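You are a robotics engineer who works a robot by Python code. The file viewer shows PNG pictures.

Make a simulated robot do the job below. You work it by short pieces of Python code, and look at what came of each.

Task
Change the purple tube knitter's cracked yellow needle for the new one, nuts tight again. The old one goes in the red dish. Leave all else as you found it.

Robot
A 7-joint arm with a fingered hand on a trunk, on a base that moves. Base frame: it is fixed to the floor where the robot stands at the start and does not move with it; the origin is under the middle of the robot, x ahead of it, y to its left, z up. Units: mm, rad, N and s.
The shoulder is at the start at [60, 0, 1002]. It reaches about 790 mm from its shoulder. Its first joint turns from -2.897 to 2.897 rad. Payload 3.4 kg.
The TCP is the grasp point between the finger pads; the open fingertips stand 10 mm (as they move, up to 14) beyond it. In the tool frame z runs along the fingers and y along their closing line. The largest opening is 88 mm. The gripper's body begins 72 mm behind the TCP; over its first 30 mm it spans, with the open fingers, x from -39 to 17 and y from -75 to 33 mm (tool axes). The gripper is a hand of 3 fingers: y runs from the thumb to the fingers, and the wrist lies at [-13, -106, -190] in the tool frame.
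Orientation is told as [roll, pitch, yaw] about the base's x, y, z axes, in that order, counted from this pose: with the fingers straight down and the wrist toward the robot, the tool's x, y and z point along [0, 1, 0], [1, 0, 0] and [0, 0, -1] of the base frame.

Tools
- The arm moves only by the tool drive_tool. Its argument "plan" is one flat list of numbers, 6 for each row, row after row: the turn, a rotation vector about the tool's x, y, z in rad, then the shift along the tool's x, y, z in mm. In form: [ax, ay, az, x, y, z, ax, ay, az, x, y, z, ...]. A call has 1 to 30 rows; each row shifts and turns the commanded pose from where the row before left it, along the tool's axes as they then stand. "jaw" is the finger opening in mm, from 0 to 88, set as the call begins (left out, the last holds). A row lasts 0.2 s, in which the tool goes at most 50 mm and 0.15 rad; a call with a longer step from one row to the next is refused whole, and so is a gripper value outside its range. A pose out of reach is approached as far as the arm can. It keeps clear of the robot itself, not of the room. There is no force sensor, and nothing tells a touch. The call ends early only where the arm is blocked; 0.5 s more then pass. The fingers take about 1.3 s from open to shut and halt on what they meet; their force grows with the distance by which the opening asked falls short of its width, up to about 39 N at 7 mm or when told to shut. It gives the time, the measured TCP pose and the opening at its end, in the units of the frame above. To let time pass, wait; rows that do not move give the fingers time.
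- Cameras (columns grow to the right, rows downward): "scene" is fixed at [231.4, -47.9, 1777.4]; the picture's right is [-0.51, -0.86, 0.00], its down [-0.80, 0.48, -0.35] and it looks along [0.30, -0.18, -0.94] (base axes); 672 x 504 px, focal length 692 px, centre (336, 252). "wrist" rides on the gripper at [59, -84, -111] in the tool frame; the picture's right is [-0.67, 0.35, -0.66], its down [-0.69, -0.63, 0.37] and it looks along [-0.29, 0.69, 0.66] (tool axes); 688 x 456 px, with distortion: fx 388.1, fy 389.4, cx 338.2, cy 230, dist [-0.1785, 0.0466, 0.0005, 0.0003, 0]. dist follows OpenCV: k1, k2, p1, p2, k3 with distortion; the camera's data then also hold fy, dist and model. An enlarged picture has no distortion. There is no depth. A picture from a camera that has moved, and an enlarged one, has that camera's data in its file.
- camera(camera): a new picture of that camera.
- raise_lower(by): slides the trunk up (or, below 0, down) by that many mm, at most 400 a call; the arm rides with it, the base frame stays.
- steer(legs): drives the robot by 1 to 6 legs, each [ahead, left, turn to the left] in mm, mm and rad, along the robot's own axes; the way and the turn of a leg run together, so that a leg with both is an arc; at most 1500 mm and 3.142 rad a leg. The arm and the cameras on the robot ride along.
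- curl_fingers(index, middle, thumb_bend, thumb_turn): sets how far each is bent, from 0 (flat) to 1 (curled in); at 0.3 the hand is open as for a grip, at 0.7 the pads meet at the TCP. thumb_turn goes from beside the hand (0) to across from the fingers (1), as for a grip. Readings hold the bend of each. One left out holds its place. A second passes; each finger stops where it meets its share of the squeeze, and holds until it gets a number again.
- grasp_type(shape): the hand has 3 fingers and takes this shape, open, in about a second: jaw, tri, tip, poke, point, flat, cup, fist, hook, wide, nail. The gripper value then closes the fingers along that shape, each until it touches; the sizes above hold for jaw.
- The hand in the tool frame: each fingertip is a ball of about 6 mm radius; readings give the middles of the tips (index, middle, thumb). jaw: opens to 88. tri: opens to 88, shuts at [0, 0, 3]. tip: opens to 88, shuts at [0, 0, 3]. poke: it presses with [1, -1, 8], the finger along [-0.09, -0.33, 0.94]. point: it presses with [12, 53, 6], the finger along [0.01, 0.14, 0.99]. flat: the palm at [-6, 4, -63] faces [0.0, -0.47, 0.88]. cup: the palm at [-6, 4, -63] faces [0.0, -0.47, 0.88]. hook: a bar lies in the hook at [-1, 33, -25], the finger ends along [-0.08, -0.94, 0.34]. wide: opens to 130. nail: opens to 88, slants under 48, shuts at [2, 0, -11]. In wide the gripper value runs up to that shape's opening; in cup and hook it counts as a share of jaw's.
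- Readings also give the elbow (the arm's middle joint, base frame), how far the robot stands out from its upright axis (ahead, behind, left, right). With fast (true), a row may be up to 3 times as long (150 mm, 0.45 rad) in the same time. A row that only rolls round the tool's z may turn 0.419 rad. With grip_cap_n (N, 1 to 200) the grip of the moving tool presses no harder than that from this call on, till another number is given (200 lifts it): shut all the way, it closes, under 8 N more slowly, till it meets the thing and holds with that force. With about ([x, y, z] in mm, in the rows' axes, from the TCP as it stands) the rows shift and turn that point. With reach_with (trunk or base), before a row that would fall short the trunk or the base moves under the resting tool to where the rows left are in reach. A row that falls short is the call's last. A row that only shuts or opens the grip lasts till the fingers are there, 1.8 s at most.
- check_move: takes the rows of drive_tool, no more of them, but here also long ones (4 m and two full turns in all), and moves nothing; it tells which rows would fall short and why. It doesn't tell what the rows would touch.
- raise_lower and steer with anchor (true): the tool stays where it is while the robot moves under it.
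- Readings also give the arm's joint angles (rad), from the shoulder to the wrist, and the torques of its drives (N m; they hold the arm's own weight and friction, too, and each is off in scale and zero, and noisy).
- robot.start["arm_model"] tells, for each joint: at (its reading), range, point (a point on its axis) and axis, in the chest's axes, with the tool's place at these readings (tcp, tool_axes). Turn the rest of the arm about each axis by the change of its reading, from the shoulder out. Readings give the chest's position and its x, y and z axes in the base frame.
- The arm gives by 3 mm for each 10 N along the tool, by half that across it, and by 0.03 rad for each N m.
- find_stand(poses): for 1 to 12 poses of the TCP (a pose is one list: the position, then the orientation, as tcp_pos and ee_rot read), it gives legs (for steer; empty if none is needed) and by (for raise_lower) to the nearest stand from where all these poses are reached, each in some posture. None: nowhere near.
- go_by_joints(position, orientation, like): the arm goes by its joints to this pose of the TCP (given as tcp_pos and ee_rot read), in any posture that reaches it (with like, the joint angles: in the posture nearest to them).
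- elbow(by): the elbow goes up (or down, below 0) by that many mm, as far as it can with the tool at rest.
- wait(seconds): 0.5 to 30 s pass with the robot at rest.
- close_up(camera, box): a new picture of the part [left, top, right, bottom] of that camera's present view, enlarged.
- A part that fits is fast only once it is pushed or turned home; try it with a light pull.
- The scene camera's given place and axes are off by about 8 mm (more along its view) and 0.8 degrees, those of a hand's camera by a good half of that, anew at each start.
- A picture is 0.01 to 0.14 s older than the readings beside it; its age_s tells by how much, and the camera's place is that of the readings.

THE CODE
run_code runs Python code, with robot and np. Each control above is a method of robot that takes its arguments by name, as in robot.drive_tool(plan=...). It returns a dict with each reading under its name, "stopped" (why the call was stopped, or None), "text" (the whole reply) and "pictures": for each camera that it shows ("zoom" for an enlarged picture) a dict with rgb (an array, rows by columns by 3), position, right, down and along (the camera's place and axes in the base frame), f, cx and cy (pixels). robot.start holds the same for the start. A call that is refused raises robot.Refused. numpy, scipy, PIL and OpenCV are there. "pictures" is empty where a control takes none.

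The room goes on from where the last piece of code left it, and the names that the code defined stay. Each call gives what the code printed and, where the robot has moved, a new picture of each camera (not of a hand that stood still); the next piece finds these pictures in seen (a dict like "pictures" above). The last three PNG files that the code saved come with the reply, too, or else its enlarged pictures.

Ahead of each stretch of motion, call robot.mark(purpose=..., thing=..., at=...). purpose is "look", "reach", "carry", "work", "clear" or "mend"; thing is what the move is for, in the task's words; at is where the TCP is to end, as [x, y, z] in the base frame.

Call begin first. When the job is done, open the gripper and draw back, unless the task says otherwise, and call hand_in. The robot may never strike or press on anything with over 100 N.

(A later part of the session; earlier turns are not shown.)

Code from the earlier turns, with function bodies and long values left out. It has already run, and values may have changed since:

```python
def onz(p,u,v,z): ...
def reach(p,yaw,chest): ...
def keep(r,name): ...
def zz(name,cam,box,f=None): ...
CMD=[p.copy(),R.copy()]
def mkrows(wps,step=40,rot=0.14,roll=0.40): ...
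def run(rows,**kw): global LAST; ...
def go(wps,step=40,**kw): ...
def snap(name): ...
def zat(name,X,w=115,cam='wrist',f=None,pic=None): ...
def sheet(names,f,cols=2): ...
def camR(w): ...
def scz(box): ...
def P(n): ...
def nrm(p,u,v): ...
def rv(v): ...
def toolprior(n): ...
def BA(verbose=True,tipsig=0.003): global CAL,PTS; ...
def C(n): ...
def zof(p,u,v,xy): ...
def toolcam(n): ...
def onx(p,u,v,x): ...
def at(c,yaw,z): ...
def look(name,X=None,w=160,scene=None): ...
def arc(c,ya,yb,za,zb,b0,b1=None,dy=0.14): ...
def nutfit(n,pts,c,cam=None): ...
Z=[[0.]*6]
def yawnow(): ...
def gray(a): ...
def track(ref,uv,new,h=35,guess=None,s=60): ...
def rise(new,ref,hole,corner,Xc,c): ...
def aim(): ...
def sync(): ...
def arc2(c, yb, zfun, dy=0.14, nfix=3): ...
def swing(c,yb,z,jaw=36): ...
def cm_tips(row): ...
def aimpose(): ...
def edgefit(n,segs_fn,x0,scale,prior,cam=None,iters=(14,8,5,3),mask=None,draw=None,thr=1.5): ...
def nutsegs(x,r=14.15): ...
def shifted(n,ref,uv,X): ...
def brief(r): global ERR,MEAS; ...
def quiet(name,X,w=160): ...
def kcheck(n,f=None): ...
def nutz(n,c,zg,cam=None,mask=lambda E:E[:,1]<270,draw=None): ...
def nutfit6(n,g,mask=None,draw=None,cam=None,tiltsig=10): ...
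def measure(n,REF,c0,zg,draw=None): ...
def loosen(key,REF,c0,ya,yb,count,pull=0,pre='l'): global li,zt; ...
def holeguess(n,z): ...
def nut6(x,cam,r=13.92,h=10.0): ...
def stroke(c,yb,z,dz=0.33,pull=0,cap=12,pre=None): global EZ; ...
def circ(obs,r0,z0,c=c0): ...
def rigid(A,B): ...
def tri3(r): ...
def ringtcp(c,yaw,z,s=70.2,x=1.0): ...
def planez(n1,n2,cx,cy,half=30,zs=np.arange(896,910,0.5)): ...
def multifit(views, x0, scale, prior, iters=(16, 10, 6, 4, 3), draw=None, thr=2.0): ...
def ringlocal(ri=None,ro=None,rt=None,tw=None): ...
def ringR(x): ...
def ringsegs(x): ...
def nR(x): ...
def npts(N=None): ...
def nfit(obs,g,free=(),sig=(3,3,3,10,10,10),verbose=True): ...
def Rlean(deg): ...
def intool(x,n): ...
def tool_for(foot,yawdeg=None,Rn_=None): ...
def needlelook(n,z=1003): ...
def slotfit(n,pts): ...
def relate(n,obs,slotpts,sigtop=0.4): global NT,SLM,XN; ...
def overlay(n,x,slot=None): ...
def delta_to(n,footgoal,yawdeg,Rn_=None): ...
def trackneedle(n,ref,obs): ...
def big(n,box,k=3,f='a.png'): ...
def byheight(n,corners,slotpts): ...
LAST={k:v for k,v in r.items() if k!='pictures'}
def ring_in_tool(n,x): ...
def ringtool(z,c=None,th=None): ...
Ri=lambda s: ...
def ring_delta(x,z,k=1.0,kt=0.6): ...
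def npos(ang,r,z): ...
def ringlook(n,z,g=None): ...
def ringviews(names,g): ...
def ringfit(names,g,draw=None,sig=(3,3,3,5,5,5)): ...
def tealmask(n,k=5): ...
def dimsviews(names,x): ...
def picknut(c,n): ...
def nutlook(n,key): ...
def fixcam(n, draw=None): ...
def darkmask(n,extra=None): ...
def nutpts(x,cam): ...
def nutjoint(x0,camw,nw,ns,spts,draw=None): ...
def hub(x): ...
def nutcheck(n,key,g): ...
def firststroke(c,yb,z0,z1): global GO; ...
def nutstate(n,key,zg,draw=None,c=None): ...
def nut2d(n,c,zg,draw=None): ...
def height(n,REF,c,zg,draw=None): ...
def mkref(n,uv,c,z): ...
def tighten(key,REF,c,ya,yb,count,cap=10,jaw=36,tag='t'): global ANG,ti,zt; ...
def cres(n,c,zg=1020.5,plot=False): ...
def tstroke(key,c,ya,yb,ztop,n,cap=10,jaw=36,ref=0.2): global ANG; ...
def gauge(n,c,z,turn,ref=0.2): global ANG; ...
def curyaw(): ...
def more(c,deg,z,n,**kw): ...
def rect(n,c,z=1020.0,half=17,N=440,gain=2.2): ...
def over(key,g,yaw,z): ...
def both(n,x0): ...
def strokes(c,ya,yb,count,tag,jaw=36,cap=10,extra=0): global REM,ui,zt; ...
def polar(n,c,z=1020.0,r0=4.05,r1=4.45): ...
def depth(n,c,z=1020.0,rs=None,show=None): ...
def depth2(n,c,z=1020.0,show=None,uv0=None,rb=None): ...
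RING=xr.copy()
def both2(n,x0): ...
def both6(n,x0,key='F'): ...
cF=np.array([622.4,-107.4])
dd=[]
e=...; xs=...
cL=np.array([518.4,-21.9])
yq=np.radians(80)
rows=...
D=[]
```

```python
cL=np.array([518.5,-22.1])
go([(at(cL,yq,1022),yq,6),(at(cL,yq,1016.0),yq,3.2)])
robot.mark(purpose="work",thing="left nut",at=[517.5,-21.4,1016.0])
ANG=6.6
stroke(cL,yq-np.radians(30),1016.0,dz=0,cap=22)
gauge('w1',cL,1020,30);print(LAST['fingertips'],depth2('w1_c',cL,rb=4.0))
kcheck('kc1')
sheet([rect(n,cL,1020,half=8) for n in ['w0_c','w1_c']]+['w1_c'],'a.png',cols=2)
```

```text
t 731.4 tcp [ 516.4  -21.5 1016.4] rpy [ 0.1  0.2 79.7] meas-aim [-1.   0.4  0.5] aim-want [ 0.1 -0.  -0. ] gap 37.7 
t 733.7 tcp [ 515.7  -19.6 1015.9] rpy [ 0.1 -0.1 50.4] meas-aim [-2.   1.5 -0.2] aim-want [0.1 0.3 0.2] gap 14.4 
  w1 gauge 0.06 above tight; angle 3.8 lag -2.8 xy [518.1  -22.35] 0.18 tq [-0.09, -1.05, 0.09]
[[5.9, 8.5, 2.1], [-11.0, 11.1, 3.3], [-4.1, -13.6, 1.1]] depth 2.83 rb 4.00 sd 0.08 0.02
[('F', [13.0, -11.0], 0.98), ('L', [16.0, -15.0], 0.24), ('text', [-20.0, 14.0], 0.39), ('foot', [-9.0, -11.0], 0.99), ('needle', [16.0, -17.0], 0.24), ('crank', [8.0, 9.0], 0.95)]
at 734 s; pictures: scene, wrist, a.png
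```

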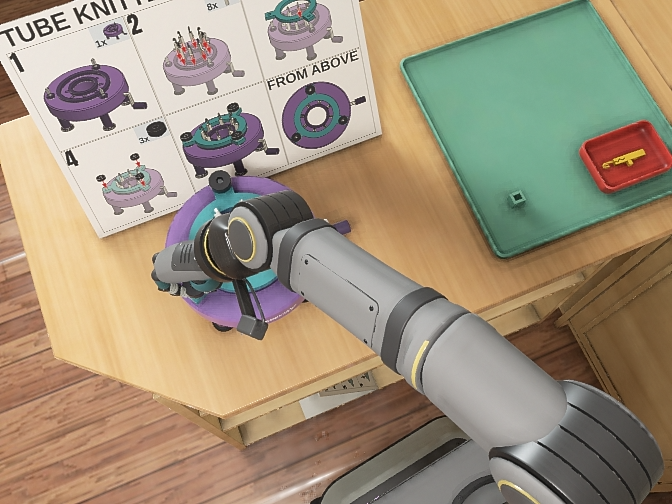

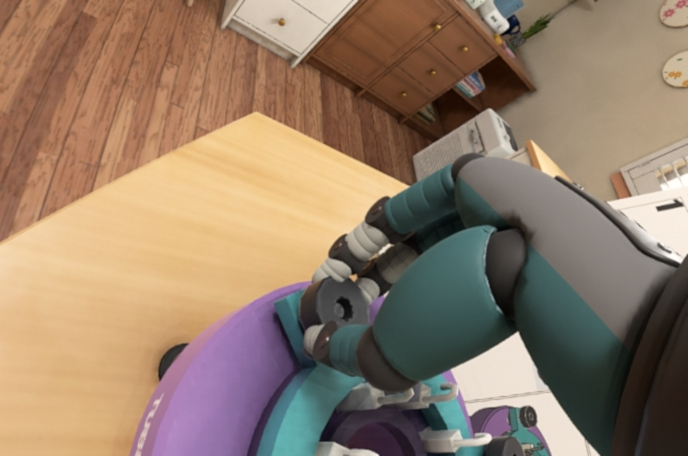

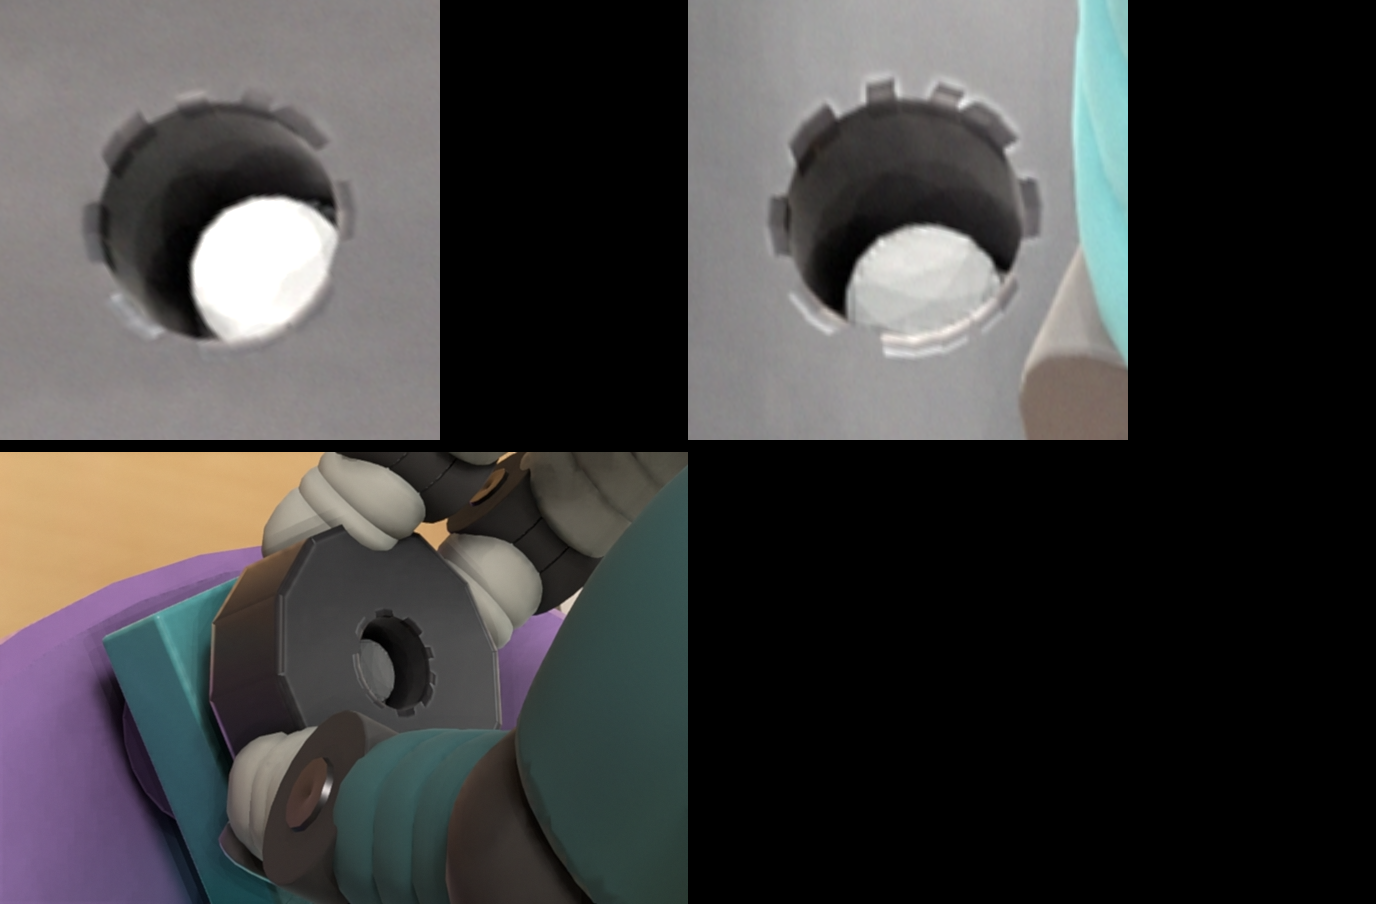

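```python
robot.mark(purpose="clear",thing="left nut",at=[400,-200,1130])
y_=curyaw()
rows,p_,R_=mkrows([(at(np.array([518.4,-22.2]),y_,1028),CMD[1],12),(np.array([514,-26,1062.]),y_-0.1,20),(np.array([470,-110,1115.]),np.radians(15),40),(np.array([400,-215,1135.]),np.radians(-15),40)])
run(Z+rows,jaw=42)
kcheck('kend')
zat('dish',onz(robot.camera(camera='scene')['pictures']['scene'],626,157,910),w=140,cam='scene')
sheet(['z1','kend','dish'],'a.png')
```

```text
t 738.6 tcp [ 397.1 -214.6 1135. ] rpy [  0.1  -0.2 -15.1] meas-aim [-2.3  0.2  0.4] aim-want [-0.5  0.2 -0.4] gap 41.9 
[('F', [13.0, -11.0], 0.98), ('L', [-7.0, -15.0], 0.97), ('text', [-13.0, -6.0], 0.91), ('foot', [-9.0, -11.0], 0.99), ('needle', [2.0, -13.0], 0.99), ('crank', [9.0, 9.0], 0.99)]
at 739 s; pictures: scene, wrist, a.png
```

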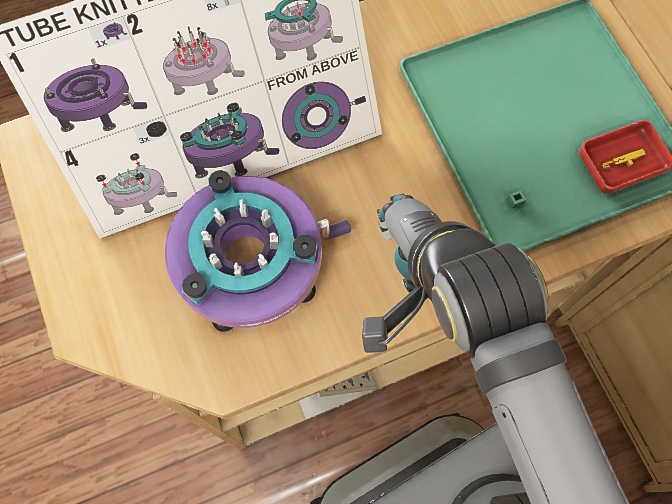

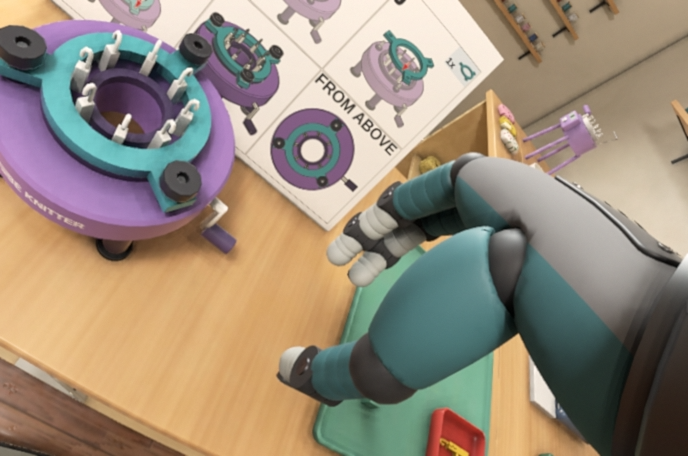

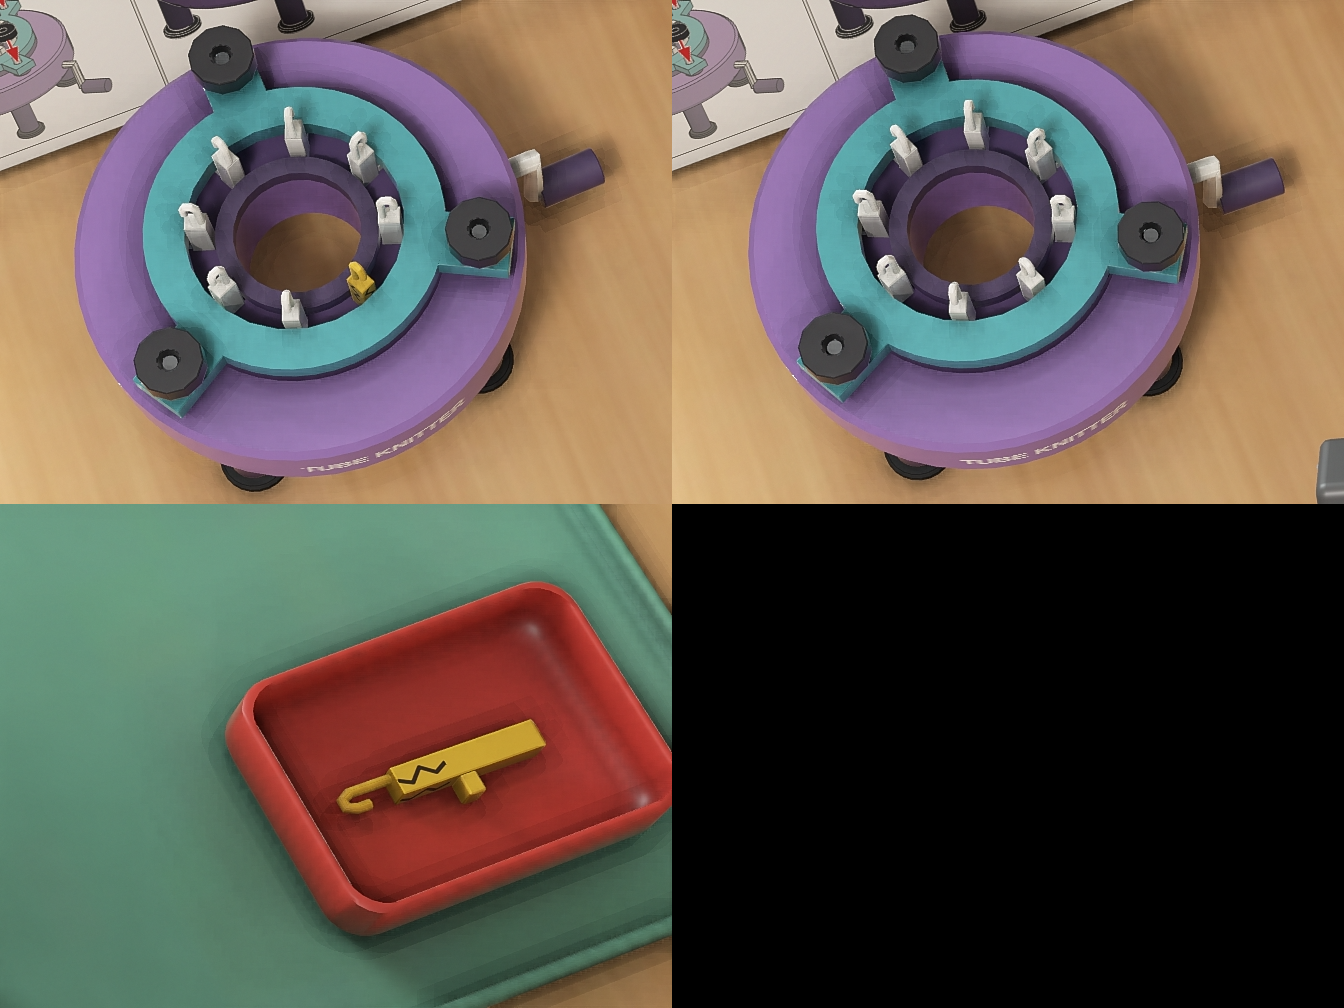

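```python
g0=RING.copy();g0[:2]+=[0.8,-0.8];g0[3]-=1.3
xr,e=ringfit(['kend'],g0,None,sig=(3,3,0.05,5,0.02,0.02));print('ring now',xr,e)
xz,e=ringfit(['z1'],np.array([544,-92,1005.2,-6,0,0.]),None,sig=(3,3,0.05,5,0.02,0.02));print('ring at start',xz,e)
A={'F':(222,57),'L':(169,361),'R':(479,230)}
P0=[];P1=[]
for k,uv in A.items():
    q,sc=track('z1',uv,'kend',22,s=20);P0.append(onz(C('z1'),*uv,1020)[:2]);P1.append(onz(C('kend'),*q,1020)[:2])
P0=np.array(P0);P1=np.array(P1);a=P0-P0.mean(0);b=P1-P1.mean(0)
print('shift',P1.mean(0)-P0.mean(0),'turn',np.degrees(np.arctan2((a[:,0]*b[:,1]-a[:,1]*b[:,0]).sum(),(a*b).sum())))
for k,p in zip(A,P1): zat('e'+k,np.r_[p,1015],w=84,cam='scene')
zat('ew',[530,-105,1010],w=260)
sheet(['eF','eL','eR','ew'],'a.png')
```

```text
ring now [ 546.53  -94.93 1005.2    -9.94   -0.      0.  ] 0.01
ring at start [ 543.71  -92.83 1005.2    -6.17    0.      0.  ] 0.01
shift [ 2.43 -2.21] turn -3.651889245959977
at 739 s; pictures: a.png
```

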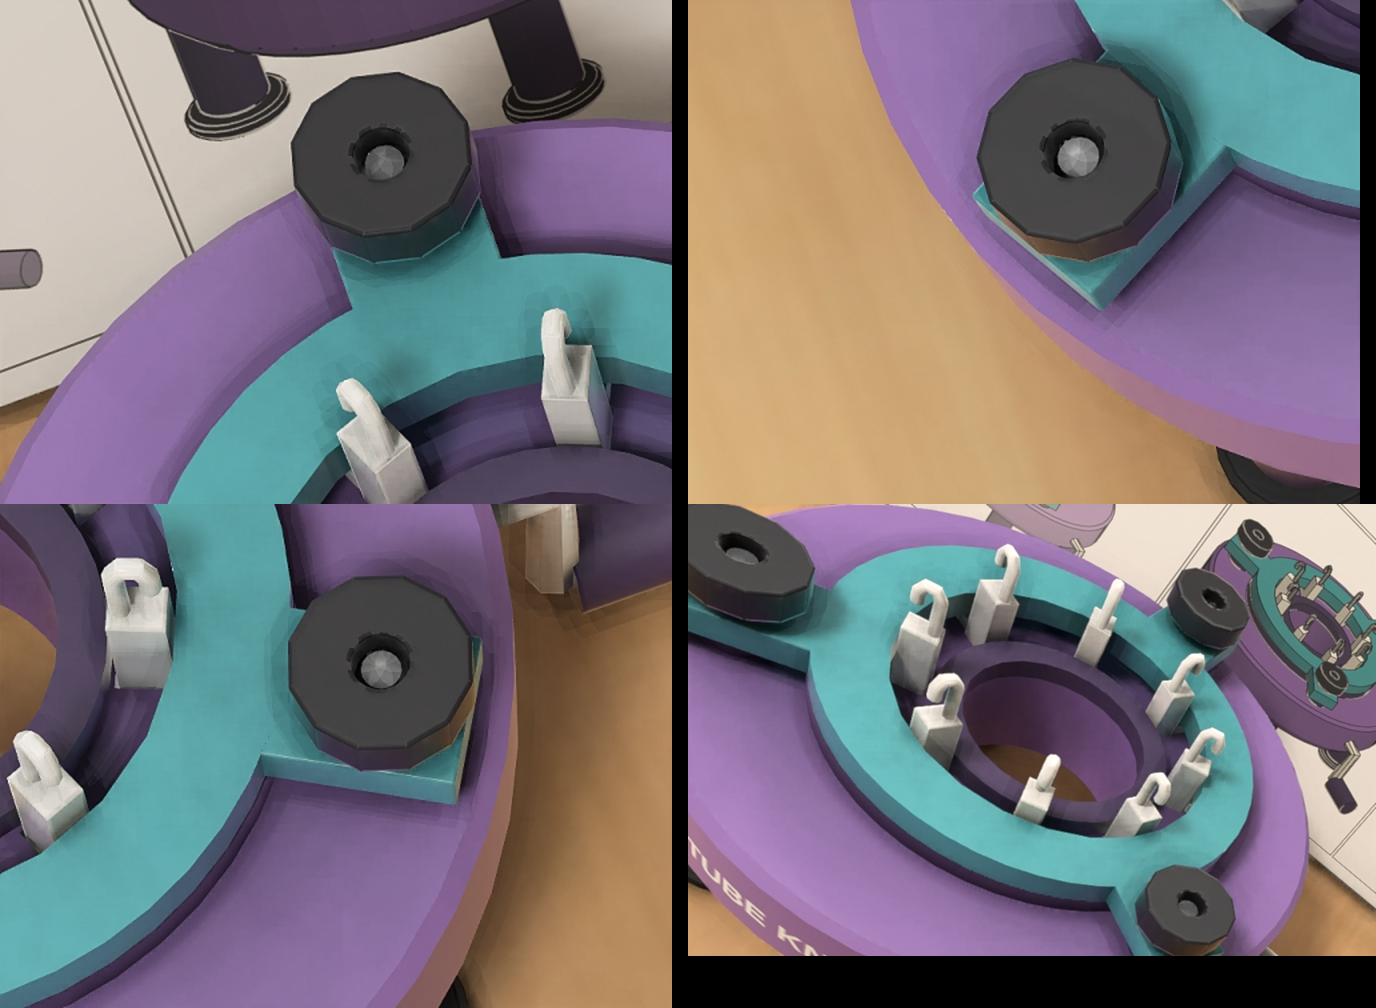

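Request:
hand_in()

```text
Handed in.
```

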